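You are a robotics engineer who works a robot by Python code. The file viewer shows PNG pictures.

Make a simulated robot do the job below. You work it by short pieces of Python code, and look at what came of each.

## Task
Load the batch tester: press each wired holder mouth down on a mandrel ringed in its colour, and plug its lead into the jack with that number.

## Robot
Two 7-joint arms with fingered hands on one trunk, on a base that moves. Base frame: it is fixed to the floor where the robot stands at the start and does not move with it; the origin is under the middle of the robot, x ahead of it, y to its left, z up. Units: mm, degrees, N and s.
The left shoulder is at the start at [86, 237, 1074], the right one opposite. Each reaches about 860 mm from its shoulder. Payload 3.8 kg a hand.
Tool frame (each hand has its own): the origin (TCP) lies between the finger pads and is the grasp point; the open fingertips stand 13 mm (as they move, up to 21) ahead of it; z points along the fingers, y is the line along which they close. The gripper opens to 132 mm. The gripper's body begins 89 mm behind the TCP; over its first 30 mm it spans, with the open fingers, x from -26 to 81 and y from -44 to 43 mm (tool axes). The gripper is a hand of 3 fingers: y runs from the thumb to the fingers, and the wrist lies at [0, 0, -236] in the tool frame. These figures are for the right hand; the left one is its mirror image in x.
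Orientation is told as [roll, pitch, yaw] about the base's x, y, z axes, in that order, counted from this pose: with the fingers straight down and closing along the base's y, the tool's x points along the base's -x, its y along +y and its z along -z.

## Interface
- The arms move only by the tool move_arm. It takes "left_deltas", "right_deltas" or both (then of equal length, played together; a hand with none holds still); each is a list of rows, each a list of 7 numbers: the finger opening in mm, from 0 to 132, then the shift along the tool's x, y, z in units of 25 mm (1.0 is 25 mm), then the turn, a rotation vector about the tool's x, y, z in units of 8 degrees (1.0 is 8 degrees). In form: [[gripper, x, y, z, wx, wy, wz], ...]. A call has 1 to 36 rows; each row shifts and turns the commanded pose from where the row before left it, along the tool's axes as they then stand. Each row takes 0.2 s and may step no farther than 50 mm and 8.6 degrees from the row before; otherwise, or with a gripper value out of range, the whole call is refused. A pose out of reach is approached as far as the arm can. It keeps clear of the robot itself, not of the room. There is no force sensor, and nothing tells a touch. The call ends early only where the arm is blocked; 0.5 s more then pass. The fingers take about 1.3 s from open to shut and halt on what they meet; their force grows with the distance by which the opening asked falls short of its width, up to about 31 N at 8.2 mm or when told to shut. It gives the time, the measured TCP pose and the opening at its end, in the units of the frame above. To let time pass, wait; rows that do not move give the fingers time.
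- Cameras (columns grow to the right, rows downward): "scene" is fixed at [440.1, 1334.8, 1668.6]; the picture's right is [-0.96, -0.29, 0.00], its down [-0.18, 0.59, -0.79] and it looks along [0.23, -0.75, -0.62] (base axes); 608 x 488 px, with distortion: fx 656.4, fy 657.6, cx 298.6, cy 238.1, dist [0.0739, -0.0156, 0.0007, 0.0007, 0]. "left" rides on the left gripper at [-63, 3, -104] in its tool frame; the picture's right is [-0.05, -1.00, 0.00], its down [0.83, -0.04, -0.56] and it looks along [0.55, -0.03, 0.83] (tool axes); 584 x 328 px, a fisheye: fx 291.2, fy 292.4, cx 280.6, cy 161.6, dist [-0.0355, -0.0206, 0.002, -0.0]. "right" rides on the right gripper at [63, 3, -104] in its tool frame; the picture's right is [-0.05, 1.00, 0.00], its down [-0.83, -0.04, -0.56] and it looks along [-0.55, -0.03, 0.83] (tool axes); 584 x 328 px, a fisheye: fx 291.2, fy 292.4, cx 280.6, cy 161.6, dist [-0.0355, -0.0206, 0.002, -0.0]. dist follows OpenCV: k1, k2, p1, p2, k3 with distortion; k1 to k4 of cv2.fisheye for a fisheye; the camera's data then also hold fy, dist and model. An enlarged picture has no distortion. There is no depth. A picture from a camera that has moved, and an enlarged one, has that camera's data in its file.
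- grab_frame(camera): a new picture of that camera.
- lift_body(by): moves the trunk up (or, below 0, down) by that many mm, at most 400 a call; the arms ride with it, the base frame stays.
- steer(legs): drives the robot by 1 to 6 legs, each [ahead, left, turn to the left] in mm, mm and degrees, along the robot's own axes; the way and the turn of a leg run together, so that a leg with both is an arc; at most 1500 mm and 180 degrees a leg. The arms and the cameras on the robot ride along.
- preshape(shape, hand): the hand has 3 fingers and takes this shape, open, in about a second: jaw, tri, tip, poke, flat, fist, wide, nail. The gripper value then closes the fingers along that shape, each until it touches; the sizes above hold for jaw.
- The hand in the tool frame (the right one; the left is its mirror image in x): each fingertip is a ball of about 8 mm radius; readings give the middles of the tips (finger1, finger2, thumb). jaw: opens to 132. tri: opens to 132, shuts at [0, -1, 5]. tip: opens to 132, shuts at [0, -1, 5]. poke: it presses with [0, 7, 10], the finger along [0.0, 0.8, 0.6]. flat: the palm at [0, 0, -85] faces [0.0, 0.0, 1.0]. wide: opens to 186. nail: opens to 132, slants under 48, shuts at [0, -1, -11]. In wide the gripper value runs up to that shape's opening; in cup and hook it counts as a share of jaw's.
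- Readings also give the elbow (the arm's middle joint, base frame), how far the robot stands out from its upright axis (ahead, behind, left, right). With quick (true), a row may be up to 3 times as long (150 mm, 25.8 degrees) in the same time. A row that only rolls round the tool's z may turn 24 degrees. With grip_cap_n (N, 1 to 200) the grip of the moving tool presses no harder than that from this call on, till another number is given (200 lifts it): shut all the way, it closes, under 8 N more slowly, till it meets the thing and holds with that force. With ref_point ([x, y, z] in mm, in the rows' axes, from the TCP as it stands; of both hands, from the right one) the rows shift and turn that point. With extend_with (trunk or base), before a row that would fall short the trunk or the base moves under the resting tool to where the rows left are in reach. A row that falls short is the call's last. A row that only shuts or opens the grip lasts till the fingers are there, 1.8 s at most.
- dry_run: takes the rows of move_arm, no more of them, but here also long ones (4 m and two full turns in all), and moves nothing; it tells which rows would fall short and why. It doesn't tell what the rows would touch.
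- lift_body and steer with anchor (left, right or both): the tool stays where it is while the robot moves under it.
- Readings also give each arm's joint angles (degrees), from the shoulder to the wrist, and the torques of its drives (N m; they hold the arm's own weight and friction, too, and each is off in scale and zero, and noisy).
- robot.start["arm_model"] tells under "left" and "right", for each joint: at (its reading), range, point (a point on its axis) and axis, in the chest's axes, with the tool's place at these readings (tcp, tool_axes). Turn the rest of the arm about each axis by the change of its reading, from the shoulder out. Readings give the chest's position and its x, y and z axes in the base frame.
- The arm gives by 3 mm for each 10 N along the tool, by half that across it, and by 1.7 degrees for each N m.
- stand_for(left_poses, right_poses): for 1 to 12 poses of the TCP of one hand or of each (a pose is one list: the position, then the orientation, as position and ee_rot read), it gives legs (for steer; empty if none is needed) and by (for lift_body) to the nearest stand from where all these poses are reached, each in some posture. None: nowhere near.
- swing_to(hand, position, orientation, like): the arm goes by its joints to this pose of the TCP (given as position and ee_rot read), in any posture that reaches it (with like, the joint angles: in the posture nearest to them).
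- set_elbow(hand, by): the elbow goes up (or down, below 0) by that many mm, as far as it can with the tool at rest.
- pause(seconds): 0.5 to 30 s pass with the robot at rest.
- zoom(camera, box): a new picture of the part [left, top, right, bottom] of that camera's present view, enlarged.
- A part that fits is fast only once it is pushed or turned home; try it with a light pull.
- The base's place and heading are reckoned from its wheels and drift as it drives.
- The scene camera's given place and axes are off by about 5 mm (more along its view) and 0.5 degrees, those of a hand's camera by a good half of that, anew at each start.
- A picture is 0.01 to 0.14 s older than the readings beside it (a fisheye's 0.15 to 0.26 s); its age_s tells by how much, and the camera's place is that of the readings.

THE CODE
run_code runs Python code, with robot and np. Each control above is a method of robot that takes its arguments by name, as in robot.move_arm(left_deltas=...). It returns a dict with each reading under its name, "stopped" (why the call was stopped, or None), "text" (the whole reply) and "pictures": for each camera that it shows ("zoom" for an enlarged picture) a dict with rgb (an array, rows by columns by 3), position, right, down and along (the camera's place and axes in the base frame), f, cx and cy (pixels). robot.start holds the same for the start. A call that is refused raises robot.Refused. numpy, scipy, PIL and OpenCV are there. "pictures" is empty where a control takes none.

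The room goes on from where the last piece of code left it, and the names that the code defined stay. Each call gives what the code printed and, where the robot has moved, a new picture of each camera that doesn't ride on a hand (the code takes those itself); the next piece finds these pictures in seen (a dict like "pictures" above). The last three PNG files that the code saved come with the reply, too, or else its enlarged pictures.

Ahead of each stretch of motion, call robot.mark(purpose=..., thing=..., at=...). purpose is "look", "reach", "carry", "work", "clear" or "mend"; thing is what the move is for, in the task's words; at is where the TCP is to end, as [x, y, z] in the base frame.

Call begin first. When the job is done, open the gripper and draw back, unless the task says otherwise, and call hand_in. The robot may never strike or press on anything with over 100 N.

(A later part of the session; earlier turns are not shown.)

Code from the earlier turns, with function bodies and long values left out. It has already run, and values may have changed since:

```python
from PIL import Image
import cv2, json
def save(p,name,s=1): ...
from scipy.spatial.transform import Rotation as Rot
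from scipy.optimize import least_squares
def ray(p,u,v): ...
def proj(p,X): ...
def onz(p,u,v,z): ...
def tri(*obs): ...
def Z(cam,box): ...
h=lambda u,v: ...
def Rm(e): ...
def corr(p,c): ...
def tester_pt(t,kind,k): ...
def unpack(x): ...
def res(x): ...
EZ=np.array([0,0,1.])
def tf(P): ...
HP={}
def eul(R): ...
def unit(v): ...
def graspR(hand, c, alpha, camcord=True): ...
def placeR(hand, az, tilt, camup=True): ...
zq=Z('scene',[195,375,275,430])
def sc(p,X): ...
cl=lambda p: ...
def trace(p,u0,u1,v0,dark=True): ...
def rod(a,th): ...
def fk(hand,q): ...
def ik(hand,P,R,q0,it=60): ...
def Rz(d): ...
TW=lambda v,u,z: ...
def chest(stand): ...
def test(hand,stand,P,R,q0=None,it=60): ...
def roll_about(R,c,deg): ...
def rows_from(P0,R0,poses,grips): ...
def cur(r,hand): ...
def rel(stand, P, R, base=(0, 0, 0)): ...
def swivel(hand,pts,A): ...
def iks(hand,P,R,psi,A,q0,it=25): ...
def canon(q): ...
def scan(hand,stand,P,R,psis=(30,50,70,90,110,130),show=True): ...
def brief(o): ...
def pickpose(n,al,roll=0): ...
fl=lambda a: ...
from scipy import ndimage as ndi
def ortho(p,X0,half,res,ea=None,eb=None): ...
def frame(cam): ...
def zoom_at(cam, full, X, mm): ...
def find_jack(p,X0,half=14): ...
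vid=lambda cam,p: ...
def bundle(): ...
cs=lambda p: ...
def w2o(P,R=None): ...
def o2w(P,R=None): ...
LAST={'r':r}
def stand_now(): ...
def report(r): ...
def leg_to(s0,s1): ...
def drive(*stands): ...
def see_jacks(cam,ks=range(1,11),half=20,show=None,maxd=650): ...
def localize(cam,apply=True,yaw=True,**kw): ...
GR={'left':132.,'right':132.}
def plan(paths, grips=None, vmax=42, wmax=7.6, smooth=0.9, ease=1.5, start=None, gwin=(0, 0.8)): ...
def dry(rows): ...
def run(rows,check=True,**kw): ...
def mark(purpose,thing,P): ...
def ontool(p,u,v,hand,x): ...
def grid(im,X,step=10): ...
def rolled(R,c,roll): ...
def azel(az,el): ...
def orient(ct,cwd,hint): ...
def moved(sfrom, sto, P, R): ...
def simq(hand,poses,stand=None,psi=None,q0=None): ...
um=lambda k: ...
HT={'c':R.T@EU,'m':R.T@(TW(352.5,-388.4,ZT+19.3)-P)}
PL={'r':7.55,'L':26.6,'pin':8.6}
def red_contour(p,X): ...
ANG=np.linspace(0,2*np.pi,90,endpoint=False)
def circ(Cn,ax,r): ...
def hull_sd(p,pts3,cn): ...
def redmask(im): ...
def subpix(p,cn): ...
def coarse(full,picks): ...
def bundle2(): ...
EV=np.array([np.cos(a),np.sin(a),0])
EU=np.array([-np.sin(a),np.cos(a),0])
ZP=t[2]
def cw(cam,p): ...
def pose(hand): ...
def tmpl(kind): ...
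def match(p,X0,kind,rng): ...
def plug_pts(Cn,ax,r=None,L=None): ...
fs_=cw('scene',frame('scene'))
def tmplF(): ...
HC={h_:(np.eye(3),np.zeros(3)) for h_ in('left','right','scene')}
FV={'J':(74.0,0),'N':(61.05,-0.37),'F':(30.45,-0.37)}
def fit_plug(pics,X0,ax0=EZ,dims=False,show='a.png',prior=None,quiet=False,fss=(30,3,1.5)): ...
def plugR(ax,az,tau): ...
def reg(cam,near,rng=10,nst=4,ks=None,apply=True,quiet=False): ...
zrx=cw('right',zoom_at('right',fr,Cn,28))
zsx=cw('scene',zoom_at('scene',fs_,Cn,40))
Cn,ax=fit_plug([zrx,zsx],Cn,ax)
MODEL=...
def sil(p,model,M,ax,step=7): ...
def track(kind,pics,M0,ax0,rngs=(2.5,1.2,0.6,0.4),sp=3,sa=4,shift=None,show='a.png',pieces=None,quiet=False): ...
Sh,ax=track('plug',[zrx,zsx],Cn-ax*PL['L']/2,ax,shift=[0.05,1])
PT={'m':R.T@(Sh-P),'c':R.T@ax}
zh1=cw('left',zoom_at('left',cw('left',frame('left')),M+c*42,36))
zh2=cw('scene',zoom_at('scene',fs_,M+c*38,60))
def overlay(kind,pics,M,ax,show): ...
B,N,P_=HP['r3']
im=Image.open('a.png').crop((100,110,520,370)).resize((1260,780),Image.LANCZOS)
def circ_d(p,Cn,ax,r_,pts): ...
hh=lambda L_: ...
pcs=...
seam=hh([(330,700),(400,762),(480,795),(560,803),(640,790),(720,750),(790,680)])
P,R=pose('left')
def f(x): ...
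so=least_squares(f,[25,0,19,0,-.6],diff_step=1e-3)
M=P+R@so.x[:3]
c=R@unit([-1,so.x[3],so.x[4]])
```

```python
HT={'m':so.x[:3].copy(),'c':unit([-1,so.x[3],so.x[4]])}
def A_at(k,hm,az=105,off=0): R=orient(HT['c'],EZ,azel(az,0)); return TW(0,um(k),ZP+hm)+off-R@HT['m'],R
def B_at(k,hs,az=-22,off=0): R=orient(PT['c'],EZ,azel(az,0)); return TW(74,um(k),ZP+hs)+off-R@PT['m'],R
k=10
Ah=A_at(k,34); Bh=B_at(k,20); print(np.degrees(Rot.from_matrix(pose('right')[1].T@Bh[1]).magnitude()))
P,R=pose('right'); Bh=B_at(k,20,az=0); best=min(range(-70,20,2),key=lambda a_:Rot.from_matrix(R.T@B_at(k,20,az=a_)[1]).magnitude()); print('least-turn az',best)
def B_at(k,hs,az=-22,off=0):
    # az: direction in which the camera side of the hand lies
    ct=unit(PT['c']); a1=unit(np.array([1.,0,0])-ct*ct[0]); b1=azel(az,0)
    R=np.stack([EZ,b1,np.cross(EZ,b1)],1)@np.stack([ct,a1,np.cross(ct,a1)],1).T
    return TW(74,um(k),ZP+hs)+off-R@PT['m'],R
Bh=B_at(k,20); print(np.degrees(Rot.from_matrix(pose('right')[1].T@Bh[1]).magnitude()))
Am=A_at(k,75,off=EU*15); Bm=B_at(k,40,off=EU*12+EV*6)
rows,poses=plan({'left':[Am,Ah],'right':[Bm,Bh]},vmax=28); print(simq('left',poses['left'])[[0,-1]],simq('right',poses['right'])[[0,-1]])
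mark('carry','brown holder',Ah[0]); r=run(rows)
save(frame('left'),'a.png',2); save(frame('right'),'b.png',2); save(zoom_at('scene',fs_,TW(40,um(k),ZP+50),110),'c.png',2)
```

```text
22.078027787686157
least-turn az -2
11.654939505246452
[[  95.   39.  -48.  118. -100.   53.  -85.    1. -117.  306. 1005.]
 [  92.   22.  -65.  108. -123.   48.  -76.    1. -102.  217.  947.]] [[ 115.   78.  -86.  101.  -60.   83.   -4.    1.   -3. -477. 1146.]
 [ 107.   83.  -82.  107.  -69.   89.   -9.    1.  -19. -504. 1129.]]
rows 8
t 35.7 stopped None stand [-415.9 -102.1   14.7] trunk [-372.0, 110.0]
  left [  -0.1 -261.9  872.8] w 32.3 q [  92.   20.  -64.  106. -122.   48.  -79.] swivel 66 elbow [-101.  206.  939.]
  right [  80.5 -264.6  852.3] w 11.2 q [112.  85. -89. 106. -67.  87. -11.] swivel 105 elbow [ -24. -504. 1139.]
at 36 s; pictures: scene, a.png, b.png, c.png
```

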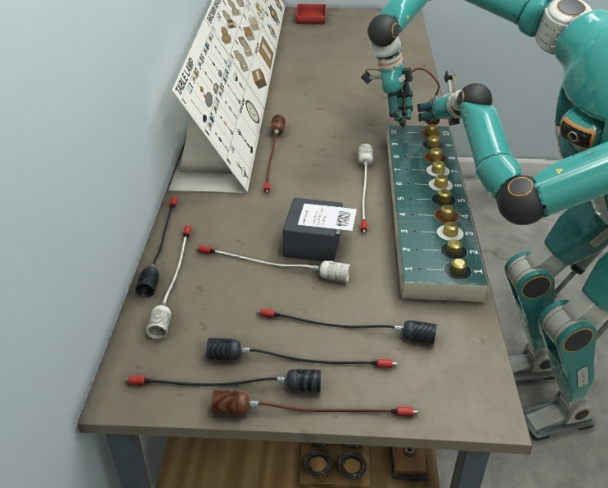

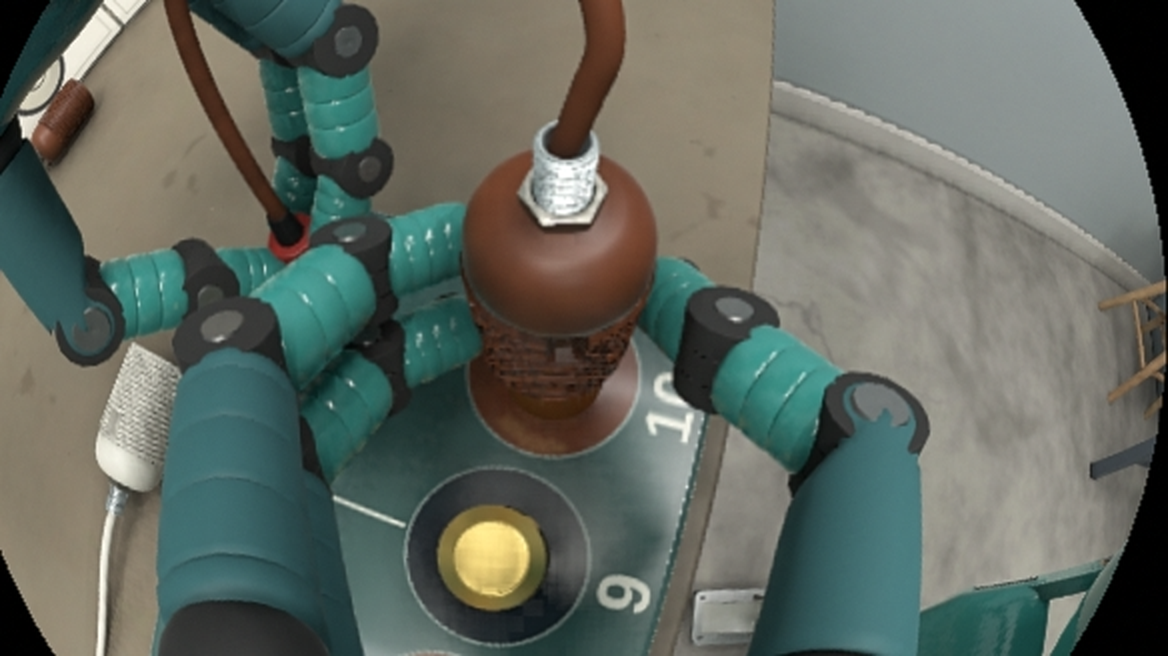

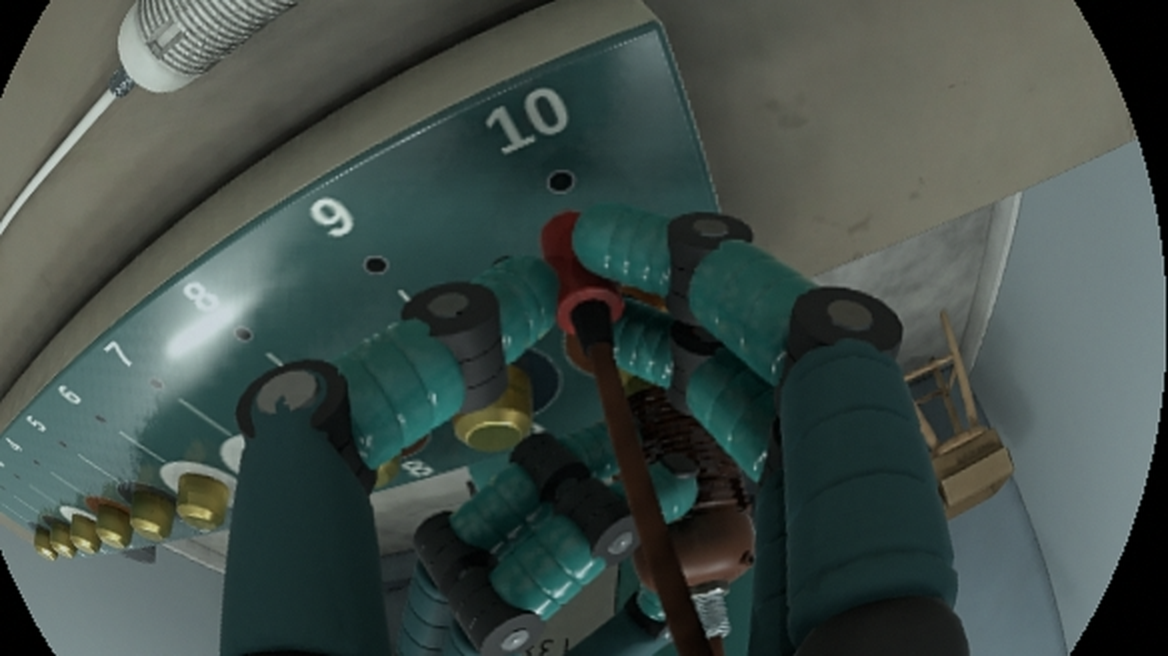

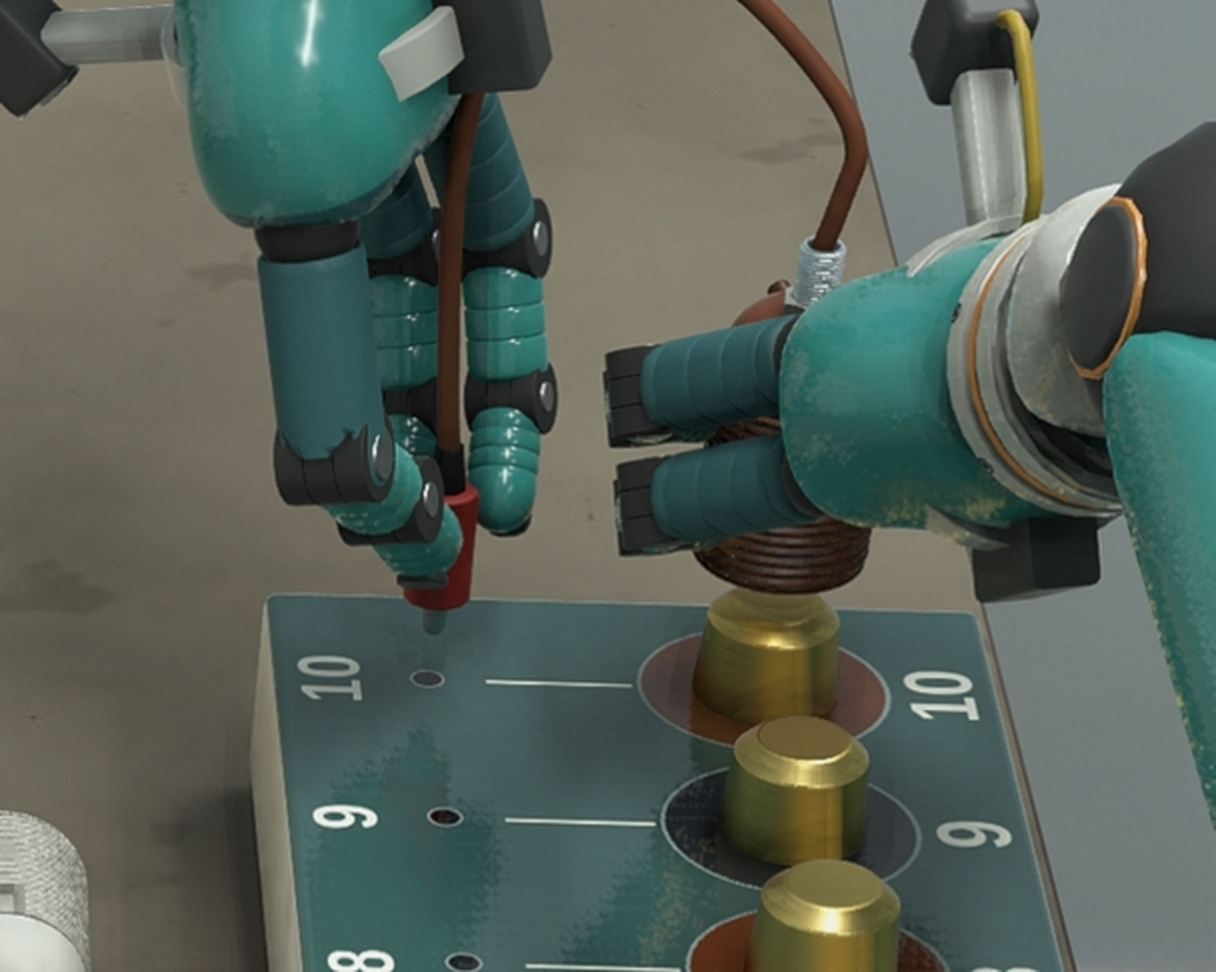

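```python
def ring_pts(z,k,rng):
    s_=np.arange(27.5-rng,27.5+rng+2,0.1); out=[]; Cn=TW(0,um(k),ZP-0.37); Hh,Ww=z['rgb'].shape[:2]; g=z['rgb'].astype(float)
    for a_ in np.arange(0,360,9.):
        if a_<6 or a_>354: continue
        d=azel(a_,0); uv=proj(z,Cn+s_[:,None]*d)
        if uv.min()<2 or uv[:,0].max()>Ww-3 or uv[:,1].max()>Hh-3: continue
        pr=np.stack([ndi.gaussian_filter1d(ndi.map_coordinates(g[...,c_],[uv[:,1],uv[:,0]],order=1),1.5) for c_ in range(3)],1)
        gr=-np.gradient(pr[:,0]); cand=[i for i in range(3,len(s_)-18) if gr[i]>3 and gr[i]>=gr[i-1] and gr[i]>gr[i+1]]
        if not cand: continue
        i=cand[-1]; o_=pr[i+7:i+18]
        if (o_[:,1]-o_[:,0]).min()<8 or o_[:,1].std()>3.5 or abs(o_[:,1].mean()-o_[:,2].mean())>9 or pr[i-3,1]<o_[:,1].mean()+14: continue
        so_=s_[i]+0.1*0.5*(gr[i-1]-gr[i+1])/min(gr[i-1]-2*gr[i]+gr[i+1],-1e-9); out.append(proj(z,Cn+so_*d))
    return np.array(out)
def reg(cam,near,rng=10,nst=4,ks=None,apply=True,quiet=False,rings=(),rr=4):
    full=cw(cam,frame(cam)); obs=[]; Hh,Ww=full['rgb'].shape[:2]
    cand=ks or sorted(range(1,11),key=lambda k:abs(um(k)-near)); got=0
    for k in cand:
        X0=TW(60,um(k),ZP); u,v=proj(full,X0)
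        if not(-30<u<Ww+30 and -30<v<Hh+30) or (X0-full['position'])@full['along']<20 or abs(um(k)-near)>330: continue
        z=zoom_at(cam,full,TW(53,um(k),ZP),rng+30)
        if z is None: continue
        z=cw(cam,z); n_=len(obs)
        for kind,thr in (('J',0.8),('N',0.92),('F',0.93)):
            Xm=TW(FV[kind][0],um(k),ZP+FV[kind][1]); Xf,s_=match(z,Xm,kind,rng)
            if s_>thr: obs.append((z,proj(z,Xf),Xm,Xf,kind+str(k)))
        got+=len(obs)>n_
        if got>=nst: break
    if obs:
        D=np.array([o[3]-o[2] for o in obs]); keep=np.linalg.norm(D-D[np.argmin([np.linalg.norm(D-d,axis=1).sum() for d in D])],axis=1)<6; obs=[o for o,k_ in zip(obs,keep) if k_]
    p0=full['position']; Rc,dc=HC[cam]; r0=np.degrees(Rot.from_matrix(Rc).as_rotvec()); RG=[]
    def ap(z,x):
        Rr=Rot.from_rotvec(np.radians(x[3:])).as_matrix(); q=dict(z); q['position']=z['position']+x[:3]
        for k in('right','down','along'): q[k]=Rr@z[k]
        return q
    def ringres(z,k,uv,x):
        q=ap(z,x); d=((uv[:,0]-q['cx'])/q['f'])[:,None]*q['right']+((uv[:,1]-q['cy'])/q['f'])[:,None]*q['down']+q['along']
        X=q['position']+d*((ZP-0.37-q['position'][2])/d[:,2])[:,None]; return np.linalg.norm(X-TW(0,um(k),ZP-0.37),axis=1)-27.45
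    def f(x): return np.concatenate([(proj(ap(z,x),Xm)-uv)*np.linalg.norm(Xm-p0)/z['f']/0.08 for z,uv,Xm,_,_ in obs]+[ringres(*g_,x)/0.25 for g_ in RG]+[np.r_[x[:3],x[3:]+r0]/[8,8,2.5,.3,.3,.6]])
    def solve(x):
        while True:
            sol=least_squares(f,x,loss='soft_l1'); e=np.linalg.norm(sol.fun[:2*len(obs)].reshape(-1,2),axis=1)*0.08
            if len(obs)+2*len(RG)<3 or not obs or e.max()<0.3: return sol,e
            obs.pop(int(np.argmax(e)))
    x=np.zeros(6); e=[0]
    if obs: sol,e=solve(x); x=sol.x
    RZ=[(zoom_at(cam,full,TW(0,um(k),ZP),40),k) for k in rings]; RZ=[(cw(cam,z),k) for z,k in RZ if z is not None]
    for rr_ in ((rr,1.2,0.6) if RZ else ()):
        RG=[(z,k,ring_pts(ap(z,x),k,rr_)) for z,k in RZ]; RG=[g_ for g_ in RG if len(g_[2])>4]; sol,e=solve(x); x=sol.x
    if not obs and not RG: print(cam,'no marks'); return None
    Rr=Rot.from_rotvec(np.radians(x[3:])).as_matrix()
    if not quiet: print(cam,'marks',' '.join(o[4] for o in obs),'rings',[(g_[1],len(g_[2]),round(float(np.median(np.abs(ringres(*g_,x)))),2)) for g_ in RG],'shift(v,u,z)',np.array([x[:3]@EV,x[:3]@EU,x[2]]),'total rot',np.round(x[3:]+r0,2).tolist(),'rms',round(float(np.sqrt(np.mean(np.square(e)))) if len(e) else 0,2))
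    if apply: HC[cam]=(Rr@Rc,Rr@(dc-p0)+p0+x[:3])
    return x
reg('left',um(9),rng=5,rings=(10,9,8)); reg('right',um(10),rng=5); reg('scene',um(10),rng=3,nst=3)
fs_=cw('scene',frame('scene'))
P,R=pose('left'); M=P+R@HT['m']; c=R@HT['c']; print('pred',tf(M))
zh1=cw('left',zoom_at('left',cw('left',frame('left')),M+c*36,40)); zh2=cw('scene',zoom_at('scene',fs_,M+c*28,55))
M,c=track('holder',[zh1,zh2],M,c,rngs=(1.5,1,.6,.4),shift=[0.05,.3],show='a.png'); print(R.T@(M-P),np.round(R.T@c,3).tolist(),'um',um(k))
P,R=pose('right'); Sh=P+R@PT['m']; ax=R@PT['c']; print('pred',tf(Sh))
fr=cw('right',frame('right')); zrx=cw('right',zoom_at('right',fr,Sh+ax*8,30)); zsx=cw('scene',zoom_at('scene',fs_,Sh+ax*8,40))
Sh,ax=track('plug',[zrx,zsx],Sh,ax,shift=[0.05,.3],show='b.png'); print(R.T@(Sh-P),np.round(R.T@ax,3).tolist(),LAST['r']['right_fingertips'])
```

```text
left marks F9 rings [(10, 23, 0.15), (9, 39, 0.12), (8, 14, 0.2)] shift(v,u,z) [ 1.7 -1.   0.9] total rot [0.0, 0.14, 0.48] rms 0.11
right marks J10 J9 N9 N8 J7 F7 rings [] shift(v,u,z) [ 0.4 -0.8  1.4] total rot [-0.28, 0.04, 0.17] rms 0.06
scene marks J10 N10 F10 J9 N9 F9 J8 N8 F8 rings [] shift(v,u,z) [-0.1 -0.7  0.5] total rot [0.03, -0.04, -0.01] rms 0.03
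pred [   3.1 -269.3  843.5]
holder base [   1.1 -269.7  843.8] tilt v,u deg [0.  0.5] n [97, 46] view shifts [-0.   0.   0.2 -0.1] med mm 0.08
[21. -2. 22.] [-0.829, 0.009, -0.559] um -270.0030246577842
pred [  77.  -268.9  833. ]
plug base [  74.  -268.8  831.9] tilt v,u deg [ 1.  -1.5] n [60, 55] view shifts [ 0.   0.  -0.3  0.7] med mm 0.07
[ 0.7  2.8 22.9] [-0.234, 0.148, -0.961] [[12.4, 10.4, 3.9], [-11.5, 12.2, 3.6], [-0.6, -8.9, 2.1]]
at 36 s; pictures: a.png, b.png
```

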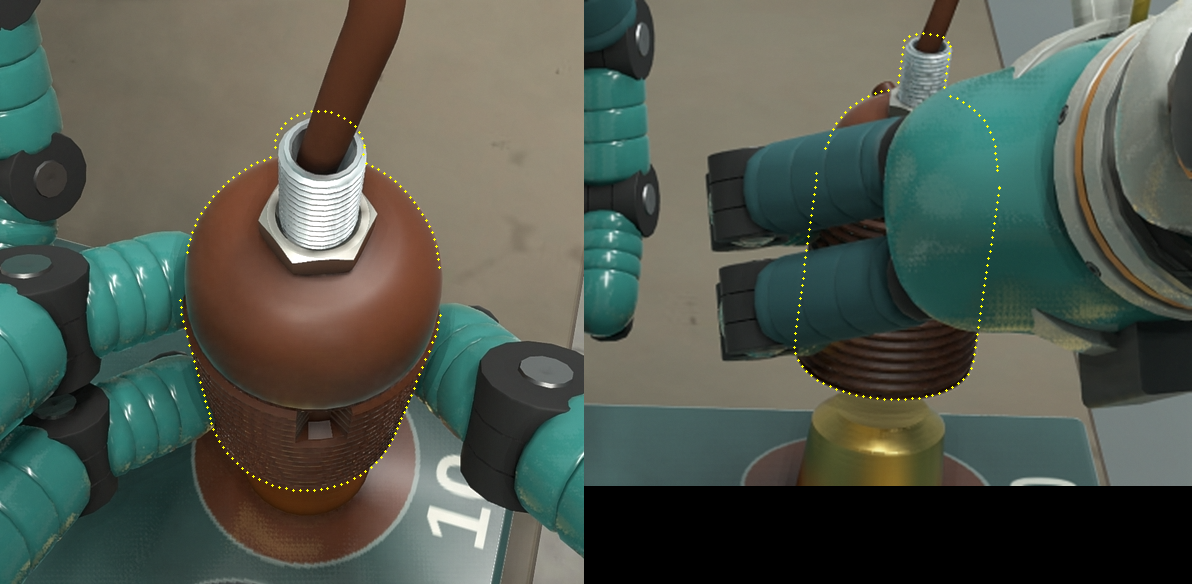

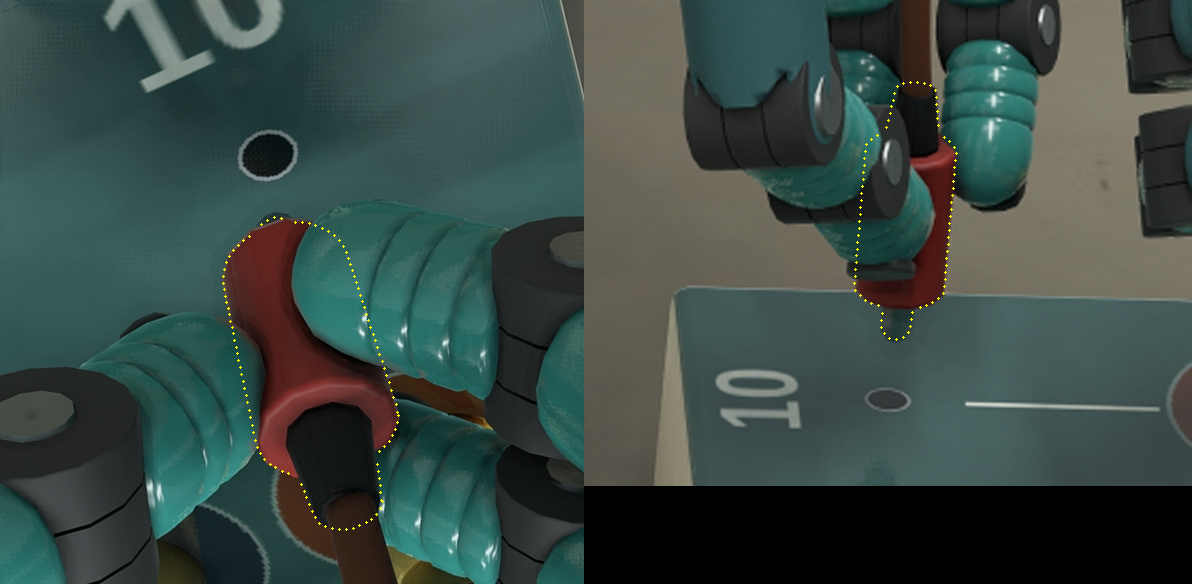

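```python
P,R=pose('left'); HT={'m':R.T@(M-P),'c':R.T@c}
Pr,Rr=pose('right'); PT={'m':Rr.T@(Sh-Pr),'c':Rr.T@ax}
def force(hand,r0,r1):
    q=np.array(r1[hand+'_joint angles']); T,RT,pts,axs=fk(hand,q); A=np.array(r1['chest axes']).T; Jv=np.cross(axs,T-pts)/1000
    dt_=np.array(r1[hand+'_joint torques'])-np.array(r0[hand+'_joint torques']); F_=A@np.linalg.lstsq(Jv,dt_,rcond=None)[0]
    return np.array([F_@EV,F_@EU,F_[2]]),dt_
r0=LAST['r']; hs=[26,19,13,8,5,3]
tg=[(A_at(k,h_)) for h_ in hs]; rows={'left':rows_from(P,R,tg,[0]*len(tg))}
mark('work','brown holder',A_at(k,0)[0]); r=run(rows)
P,R=pose('left'); print('mouth by hand',tf(P+R@HT['m']),ZP,force('left',r0,r))
def look_holder(show='a.png',rngs=(1.5,1,.6,.4)):
    P,R=pose('left'); M=P+R@HT['m']; c=R@HT['c']
    zh1=cw('left',zoom_at('left',cw('left',frame('left')),M+c*36,40)); zh2=cw('scene',zoom_at('scene',fs_,M+c*28,55))
    M,c=track('holder',[zh1,zh2],M,c,rngs=rngs,shift=[0.3,.05],show=show); print('  in tool',R.T@(M-P),np.round(R.T@c,3).tolist(),'h',round(M[2]-ZP,1)); return M,c
M,c=look_holder()
```

```text
rows 6
t 37.2 stopped None stand [-415.9 -102.1   14.7] trunk [-372.0, 110.0]
  left [  -1.  -265.3  844.5] w 31.7 q [  89.   19.  -66.  105. -124.   46.  -80.] swivel 65 elbow [-112.  206.  926.]
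  right [  80.9 -265.4  854. ] w 11.2 q [112.  85. -89. 106. -67.  87. -11.] swivel 105 elbow [ -23. -506. 1137.]
mouth by hand [  -1.  -272.   814.8] 809.9020895177784 (array([-1.7,  0.4, -3.8]), array([-1. ,  0.3, -2.6, -0.3,  0.6,  0.5, -0. ]))
holder base [  -0.1 -270.1  816.4] tilt v,u deg [-0.8  1.5] n [120, 61] view shifts [-0.2 -0.3 -0.1  0. ] med mm 0.1
  in tool [20.6 -0.6 19.7] [-0.813, 0.003, -0.583] h 6.5
at 37 s; pictures: scene, a.png
```

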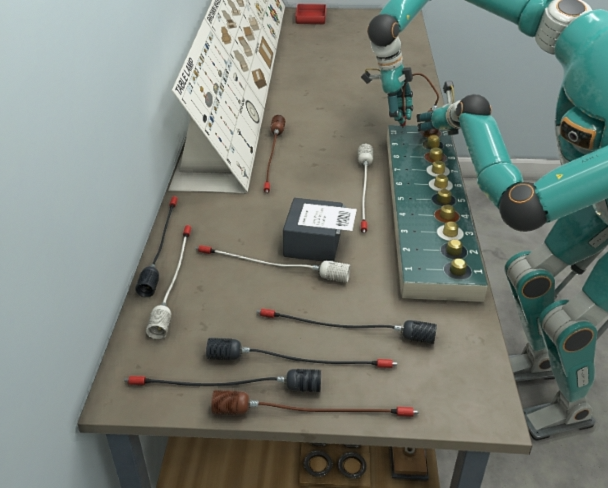

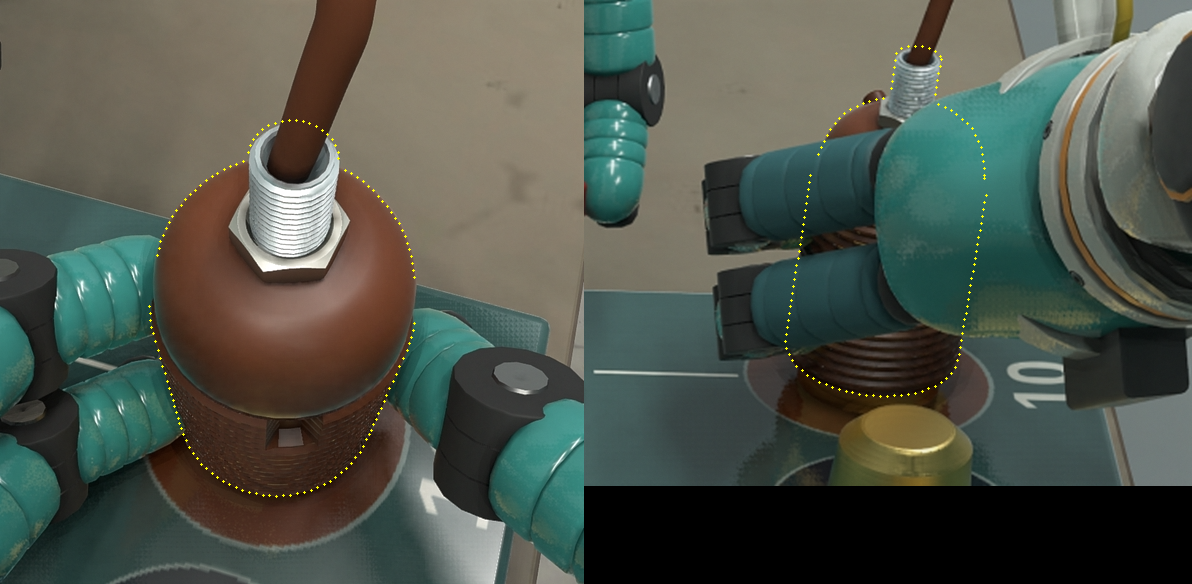

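```python
def nudge(hand,ds,g=None,**kw):
    P,R=pose(hand); return run({hand:[[GR[hand] if g is None else g]+fl(R.T@np.array(d)/25)+[0,0,0] for d in ds]},check=False,**kw)
r=nudge('left',[-EZ*2.5+EU*0.4,-EZ*2.5+EU*0.4,-EZ*2])
P,R=pose('left'); print('mouth by hand',tf(P+R@HT['m']),ZP,force('left',r0,r),r['left_fingertips'])
M,c=look_holder(rngs=(2.5,1.5,1,.6,.4))
```

```text
rows 3
t 38.2 stopped None stand [-415.9 -102.1   14.7] trunk [-372.0, 110.0]
  left [  -1.7 -263.8  839.4] w 31.7 q [  89.   19.  -66.  104. -125.   46.  -80.] swivel 65 elbow [-115.  209.  924.]
  right [  80.9 -265.4  853.8] w 11.2 q [112.  85. -89. 106. -67.  87. -11.] swivel 105 elbow [ -23. -506. 1137.]
mouth by hand [  -1.5 -270.6  809.7] 809.9020895177784 (array([-2. , -0.2, -6.9]), array([-2.3,  0.3, -4.1, -0.7,  0.6,  0.9, -0. ])) [[-12.3, 22.5, 3.6], [12.2, 23.1, 4.8], [0.4, -23.1, 3.9]]
holder base [   1.1 -270.9  812.4] tilt v,u deg [-0.8  2.1] n [123, 53] view shifts [0.  0.8 1.  1.2] med mm 0.09
  in tool [18.3  0.5 21.3] [-0.809, 0.008, -0.588] h 2.5
at 38 s; pictures: scene, a.png
```

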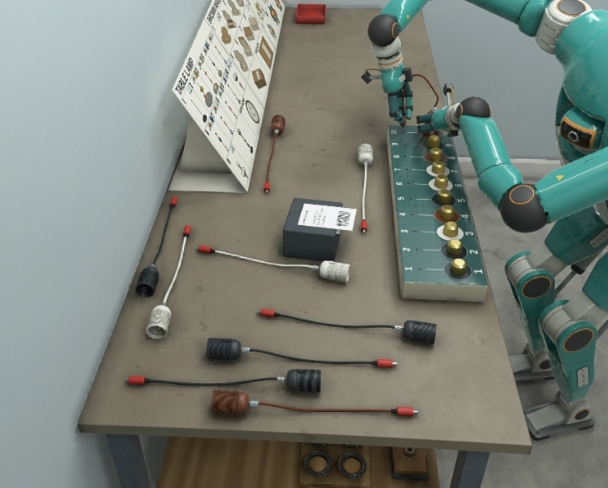

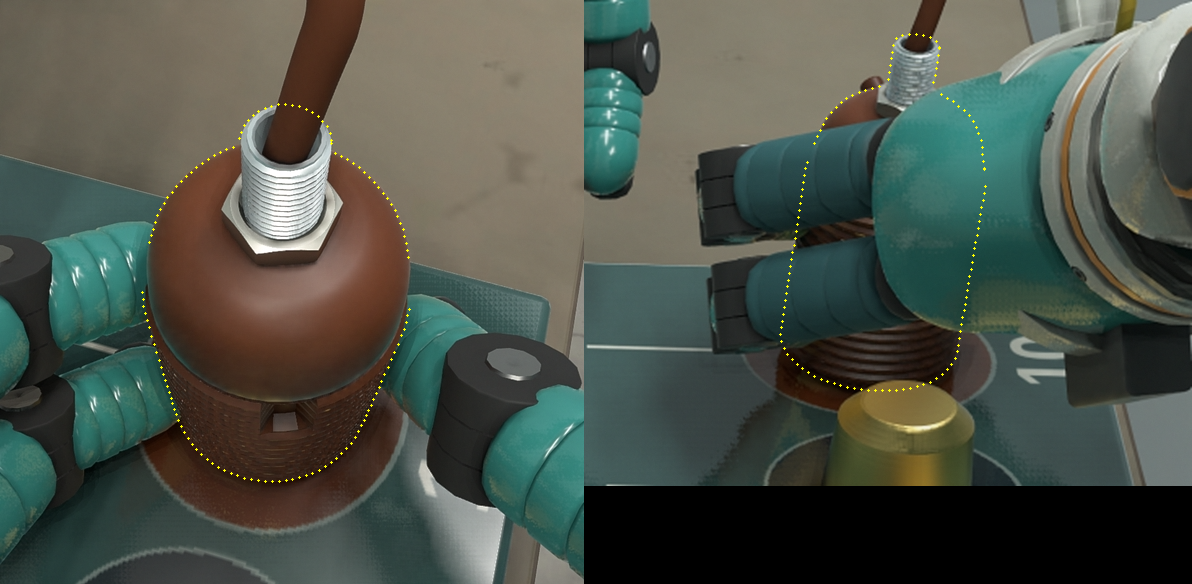

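```python
zA=cw('scene',zoom_at('scene',fs_,TW(0,um(k),ZP+12),34)); 
r=nudge('left',[-EZ*2.5,-EZ*2.5])
P,R=pose('left'); print('mouth by hand',tf(P+R@HT['m']),ZP,force('left',r0,r),r['left_fingertips'])
zB=cw('scene',zoom_at('scene',fs_,TW(0,um(k),ZP+12),34)); overlay('holder',[zA,zB],TW(0,um(k),ZP),EZ,'b.png')
M,c=look_holder(rngs=(2.5,1.5,1,.6,.4))
```

```text
rows 2
t 38.8 stopped None stand [-415.9 -102.1   14.7] trunk [-372.0, 110.0]
  left [  -1.8 -264.2  837.4] w 31.7 q [  88.   19.  -66.  104. -125.   45.  -81.] swivel 65 elbow [-111.  208.  918.]
  right [  80.6 -265.3  854.2] w 11.2 q [112.  85. -89. 106. -67.  87. -11.] swivel 105 elbow [ -23. -506. 1137.]
mouth by hand [  -1.6 -271.1  807.8] 809.9020895177784 (array([ -3.1,  -1.5, -12.4]), array([-4.1,  0.3, -7.1, -1.3,  0.9,  1.6, -0.1])) [[-12.3, 22.5, 3.6], [12.2, 23.1, 4.8], [0.4, -23.1, 3.9]]
holder base [  -2.  -269.7  810.5] tilt v,u deg [0.1 1.7] n [125, 52] view shifts [-2.  -0.5 -1.9  0. ] med mm 0.12
  in tool [19.5 -2.  19.2] [-0.818, 0.022, -0.575] h 0.6
at 39 s; pictures: scene, b.png, a.png
```

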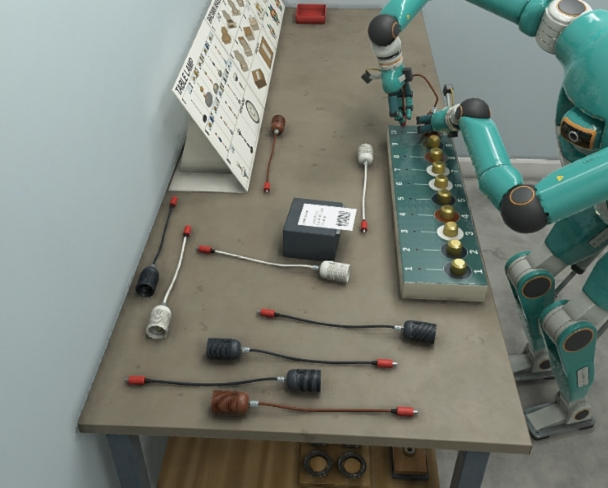

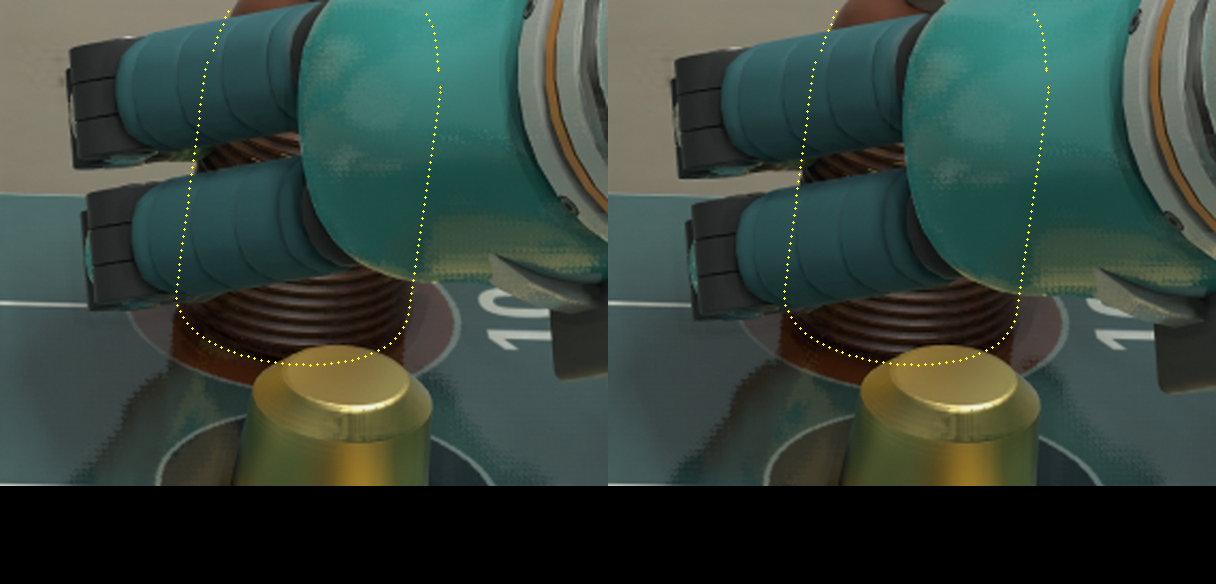

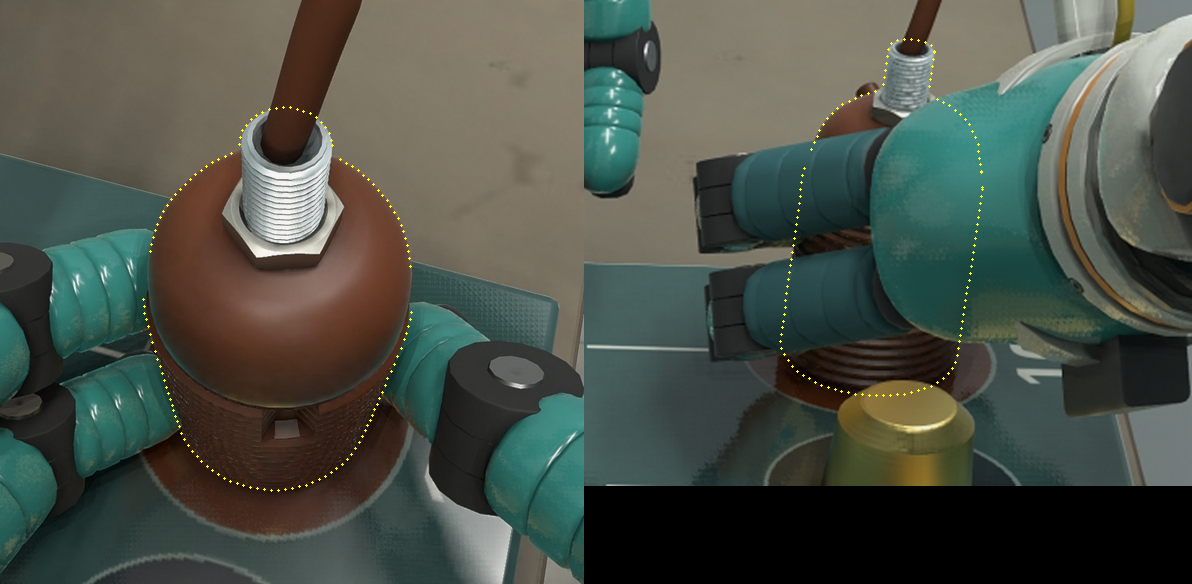

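```python
def nipz(k): return cw('scene',zoom_at('scene',fs_,TW(0,um(k),ZP+62),30))
def shift_px(a,b,box):
    x0,y0,x1,y1=box; s_=cv2.matchTemplate(b['rgb'],a['rgb'][y0:y1,x0:x1],cv2.TM_CCOEFF_NORMED); i,j=np.unravel_index(np.argmax(s_),s_.shape); return j-x0,i-y0,round(float(s_.max()),2)
zA=nipz(k)
r=nudge('left',[-EZ*2.5,-EZ*2])
P,R=pose('left'); print('mouth by hand',tf(P+R@HT['m']),ZP,force('left',r0,r),r['left_fingertips'])
zB=nipz(k); u,v=proj(zA,TW(0,um(k),ZP+68)).astype(int); print(shift_px(zA,zB,(u-30,v-40,u+30,v+20)),'mm/px',sc(zA,TW(0,um(k),ZP+68)))
overlay('holder',[zA,zB],TW(0,um(k),ZP),EZ,'b.png')
```

```text
rows 2
t 39.6 stopped None stand [-415.9 -102.1   14.7] trunk [-372.0, 110.0]
  left [  -1.8 -264.2  837. ] w 31.8 q [  88.   19.  -66.  104. -125.   45.  -81.] swivel 65 elbow [-109.  206.  920.]
  right [  80.4 -265.3  854.2] w 11.2 q [112.  85. -89. 106. -67.  87. -11.] swivel 105 elbow [ -23. -506. 1137.]
mouth by hand [  -1.6 -271.3  807.4] 809.9020895177784 (array([ -3.9,  -1.2, -18.5]), array([ -5.9,   1.2, -10.5,  -2.4,   1. ,   2.6,  -0. ])) [[-12.3, 22.5, 3.6], [12.3, 22.5, 4.9], [0.4, -23.1, 3.9]]
(np.int64(-1), np.int64(0), 0.99) mm/px 0.16279656913742194
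at 40 s; pictures: scene, b.png
```

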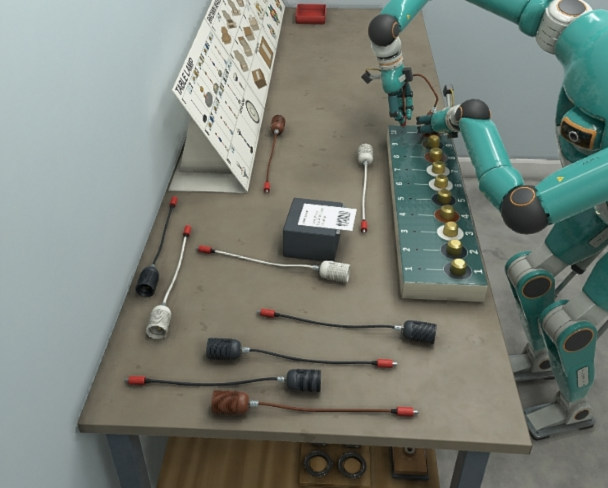

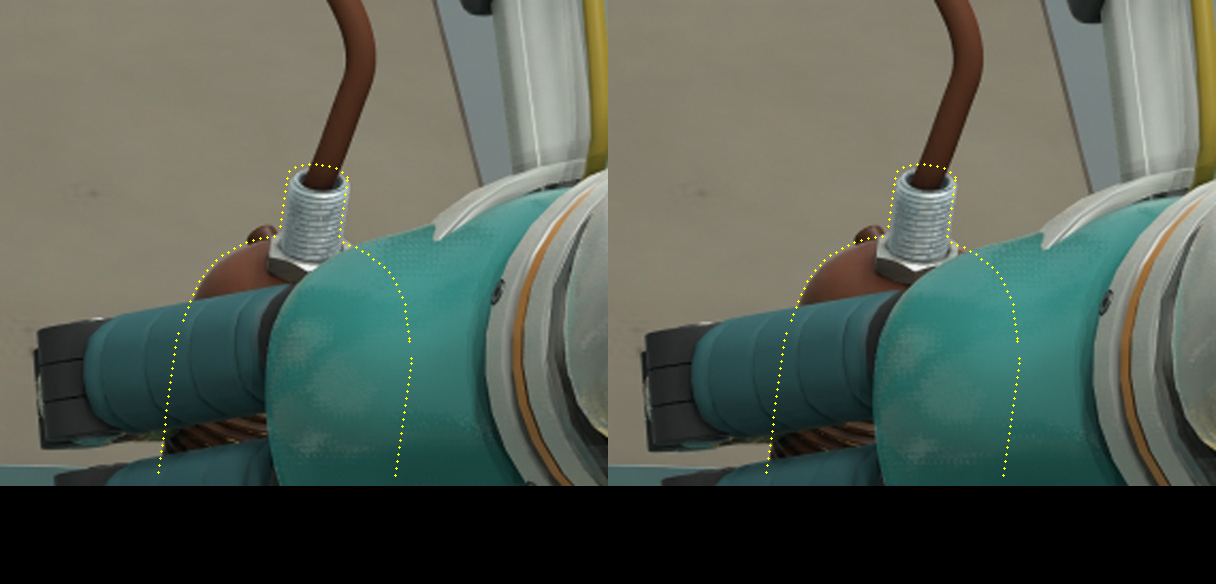

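```python
def track(kind,pics,M0,ax0,rngs=(2.5,1.2,0.6,0.4),sp=3,sa=4,shift=None,show='a.png',pieces=None,quiet=False,full=False):
    model=MODEL[kind]; M0=np.array(M0,float); ax0=unit(ax0); e1=unit(np.cross(ax0,[0.3,0.9,0.2])); e2=np.cross(ax0,e1); x=np.zeros(5+2*len(pics))
    shift=shift or [0.05]*len(pics); G=[ndi.gaussian_filter(np.sqrt(p['rgb'].astype(float)+4),(0.9,0.9,0)) for p in pics]
    mmpp=[np.linalg.norm(M0-p['position'])/p['f']*((unit(M0-p['position'])@p['along'])**1.5) for p in pics]
    un=lambda x:(M0+x[:3],unit(ax0+e1*np.radians(x[3])+e2*np.radians(x[4])))
    for rg in rngs:
        M,ax=un(x); data=[]
        for vi,p in enumerate(pics):
            sh=x[5+2*vi:7+2*vi]/mmpp[vi]; rp=max(rg/mmpp[vi],2.5); s_=np.arange(-rp,rp+0.01,0.5); D=[]
            for Xs,q,n,pi in sil(p,model,M,ax):
                if pieces and pi not in pieces: continue
                q=q+sh; pr=np.stack([ndi.map_coordinates(G[vi][...,c_],[q[1]+s_*n[1],q[0]+s_*n[0]],order=1,mode='nearest') for c_ in range(3)],1)
                gr=np.gradient(pr,axis=0); gr=np.linalg.norm(gr-0.5*gr.mean(1,keepdims=True),axis=1)*2; i=np.argmax(gr*(1-0.3*(s_/rp)**2))
                if i in(0,len(s_)-1) or gr[i]<0.18: continue
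                so=s_[i]+0.5*np.clip(0.5*(gr[i-1]-gr[i+1])/min(gr[i-1]-2*gr[i]+gr[i+1],-1e-9),-1,1); qi=np.round(q+(so-4)*n).astype(int)
                col=p['rgb'][np.clip(qi[1],0,p['rgb'].shape[0]-1),np.clip(qi[0],0,p['rgb'].shape[1]-1)].astype(float)
                if col[1]-col[0]>0.22*col[1]+4 and not(kind=='plug' and pi==2): continue
                if kind=='plug' and pi==0 and col[0]<1.15*col[1]: continue
                D.append((Xs-M,q+so*n,n))
            if D: data.append((vi,np.array([d[0] for d in D]),np.array([d[1] for d in D]),np.array([d[2] for d in D])))
        def raw(y):
            M2,ax2=un(y); Rr=Rot.from_rotvec(np.cross(ax,ax2)).as_matrix()
            return np.concatenate([((proj(pics[vi],M2+L_@Rr.T).reshape(-1,2)+y[5+2*vi:7+2*vi]/mmpp[vi]-Q)*Nn).sum(1)*mmpp[vi] for vi,L_,Q,Nn in data])
        def f(y):
            r_=raw(y)/(0.3*rg); return np.r_[0.5*np.sign(r_)*np.sqrt(np.log1p(r_**2)),y[:3]/sp,y[3:5]/sa,y[5:]/np.repeat(shift,2)]
        sol=least_squares(f,x+1e-6,max_nfev=30); x=sol.x
    M,ax=un(x); ims=[]; good=int((np.abs(raw(x))<0.2).sum())
    if show:
        for vi,p in enumerate(pics):
            im=p['rgb'].copy()
            for Xs,q,n,pi in sil(p,model,M,ax): q=q+x[5+2*vi:7+2*vi]/mmpp[vi]; cv2.circle(im,(int(round(q[0])),int(round(q[1]))),1,(255,255,0),-1)
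            ims.append(np.pad(im,((0,584-im.shape[0]),(0,0),(0,0))))
        Image.fromarray(np.hstack(ims)).save(show)
    if not quiet: print(kind,'base',tf(M),'tilt v,u deg',np.degrees([ax@EV,ax@EU]),'n',[len(d[1]) for d in data],'good',good,'view shifts',x[5:])
    return (M,ax,good) if full else (M,ax)
def look_plug(k,show='b.png',doreg=True,rngs=(2,1.2,.6,.4),upd=True):
    global PT
    if doreg: reg('right',um(k),rng=5)
    P,R=pose('right'); Sh=P+R@PT['m']; ax=R@PT['c']; fr=cw('right',frame('right'))
    zrx=cw('right',zoom_at('right',fr,Sh+ax*8,27)); zsx=cw('scene',zoom_at('scene',cw('scene',frame('scene')),Sh+ax*8,36))
    Sh,ax=track('plug',[zrx,zsx],Sh,ax,rngs=rngs,shift=[0.1,.2],show=show)
    tip=tf(Sh-ax*8.7); print('  in tool',R.T@(Sh-P),np.round(R.T@ax,3).tolist(),'TIP off v,u,h',np.round(tip-[74,um(k),ZP],2).tolist())
    if upd: PT={'m':R.T@(Sh-P),'c':R.T@ax}
    return Sh,ax
Sh,ax=look_plug(k,show=None)
Pl,Rl=pose('left'); P,R=pose('right')
def B_over(k,hs,off=0):
    P,R=pose('right'); ax=R@PT['c']; R2=Rot.from_rotvec(np.cross(ax,EZ)).as_matrix()@R; return TW(74,um(k),ZP+hs)+off-R2@PT['m'],R2
tg=[B_over(k,h_) for h_ in (16,12.5,11,11)]
rows={'right':rows_from(P,R,tg,[0]*4),'left':[[0.]+fl(Rl.T@EZ*d/25)+[0,0,0] for d in (5,5,3,2)]}
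mark('work','plug',B_over(k,0)[0]); r=run(rows,check=False,grip_cap_n=200) if False else run(rows,check=False)
print('left force',force('left',r0,r)[0]); zC=nipz(k); print(shift_px(zB,zC,(u-30,v-40,u+30,v+20)))
Sh,ax=look_plug(k)
```

```text
right marks J10 J9 N9 J7 N7 F7 J6 N6 F6 rings [] shift(v,u,z) [-0.3  0.5 -0.4] total rot [-0.3, -0.15, 0.15] rms 0.07
plug base [  73.5 -269.   831.4] tilt v,u deg [ 1.4 -1.6] n [68, 55] good 99 view shifts [ 0.   0.  -0.1 -0. ]
  in tool [ 1.   3.3 23.2] [-0.224, 0.148, -0.963] TIP off v,u,h [-0.7, 1.25, 12.83]
rows 4
t 40.9 stopped None stand [-415.9 -102.1   14.7] trunk [-372.0, 110.0]
  left [  -1.3 -264.1  838.5] w 31.8 q [  89.   19.  -66.  104. -125.   46.  -80.] swivel 65 elbow [-112.  206.  926.]
  right [  80.2 -266.3  844.4] w 11.2 q [112.  84. -89. 107. -70.  86.  -9.] swivel 106 elbow [ -21. -503. 1136.]
left force [-0.2  1.1  4. ]
(np.int64(-1), np.int64(0), 0.99)
right marks J9 J7 N7 F7 J6 N6 F6 J5 N5 F5 rings [] shift(v,u,z) [-1.3 -1.  -0.5] total rot [-0.28, -0.06, 0.21] rms 0.1
plug base [  75.4 -270.7  821.5] tilt v,u deg [-0.1 -0.3] n [66, 48] good 98 view shifts [ 0.   0.  -0.1  0. ]
  in tool [ 3.3  1.2 22.8] [-0.226, 0.144, -0.964] TIP off v,u,h [1.42, -0.65, 2.9]
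at 41 s; pictures: scene, b.png
```

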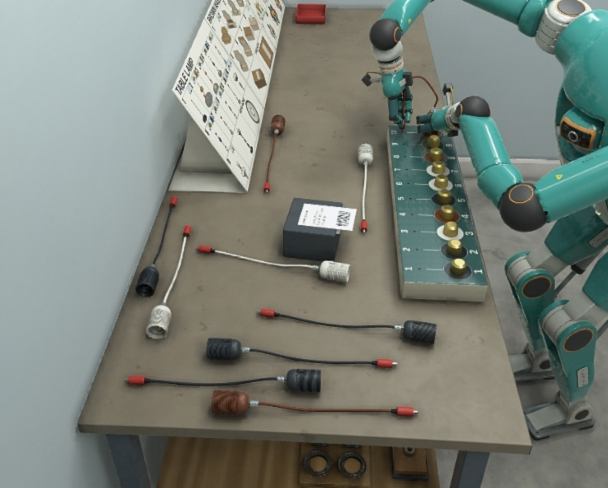

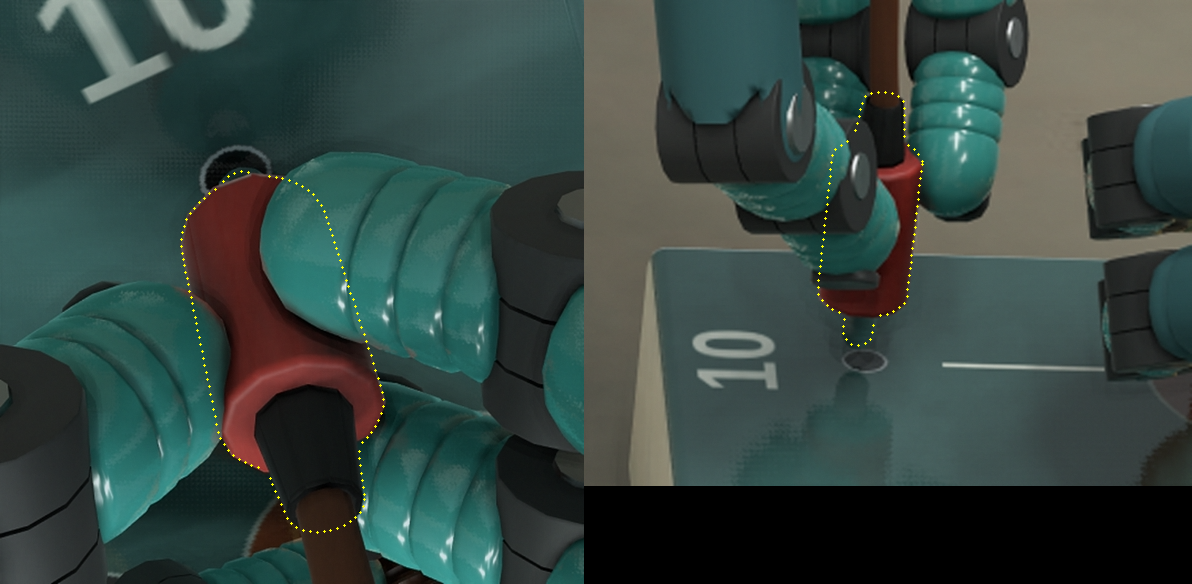

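```python
rb0=LAST['r']; Pl,Rl=pose('left'); P,R=pose('right')
ds=[-EV*1.4+EU*0.65-EZ*1,-EZ*2,-EZ*2.5,-EZ*3,-EZ*3]
rows={'right':[[0.]+fl(R.T@d/25)+[0,0,0] for d in ds],'left':[[0.]+fl(Rl.T@EZ*d/25)+[0,0,0] for d in (-2.5,0,0,0,0)]}
r=run(rows,check=False); print('force',force('right',rb0,r),r['right_fingertips'])
Sh,ax=look_plug(k,upd=False,rngs=(3,2,1.2,.6,.4))
```

```text
rows 5
t 42.2 stopped None stand [-415.9 -102.1   14.7] trunk [-372.0, 110.0]
  left [  -1.2 -264.1  838.4] w 31.5 q [  89.   19.  -66.  104. -125.   46.  -80.] swivel 65 elbow [-113.  208.  924.]
  right [  76.  -266.   835.1] w 11.3 q [111.  84. -89. 108. -70.  85.  -9.] swivel 106 elbow [ -22. -505. 1132.]
force (array([-1.7,  1.5, -8.4]), array([-2.7, -1.6, -2.3,  1.1, -0.2, -0.4,  0. ])) [[12.4, 10.4, 3.9], [-11.8, 12.4, 3.9], [0.8, -9.7, 1.5]]
right marks J9 J7 N7 F7 rings [] shift(v,u,z) [ 0.5 -0.3  2.1] total rot [-0.16, 0.05, 0.17] rms 0.07
plug base [  73.9 -270.1  814.1] tilt v,u deg [-1.  -1.1] n [69, 51] good 102 view shifts [ 0.   0.  -0.1  0.1]
  in tool [ 4.4  1.3 23.3] [-0.234, 0.161, -0.959] TIP off v,u,h [0.04, 0.12, -4.45]
at 42 s; pictures: scene, b.png
```

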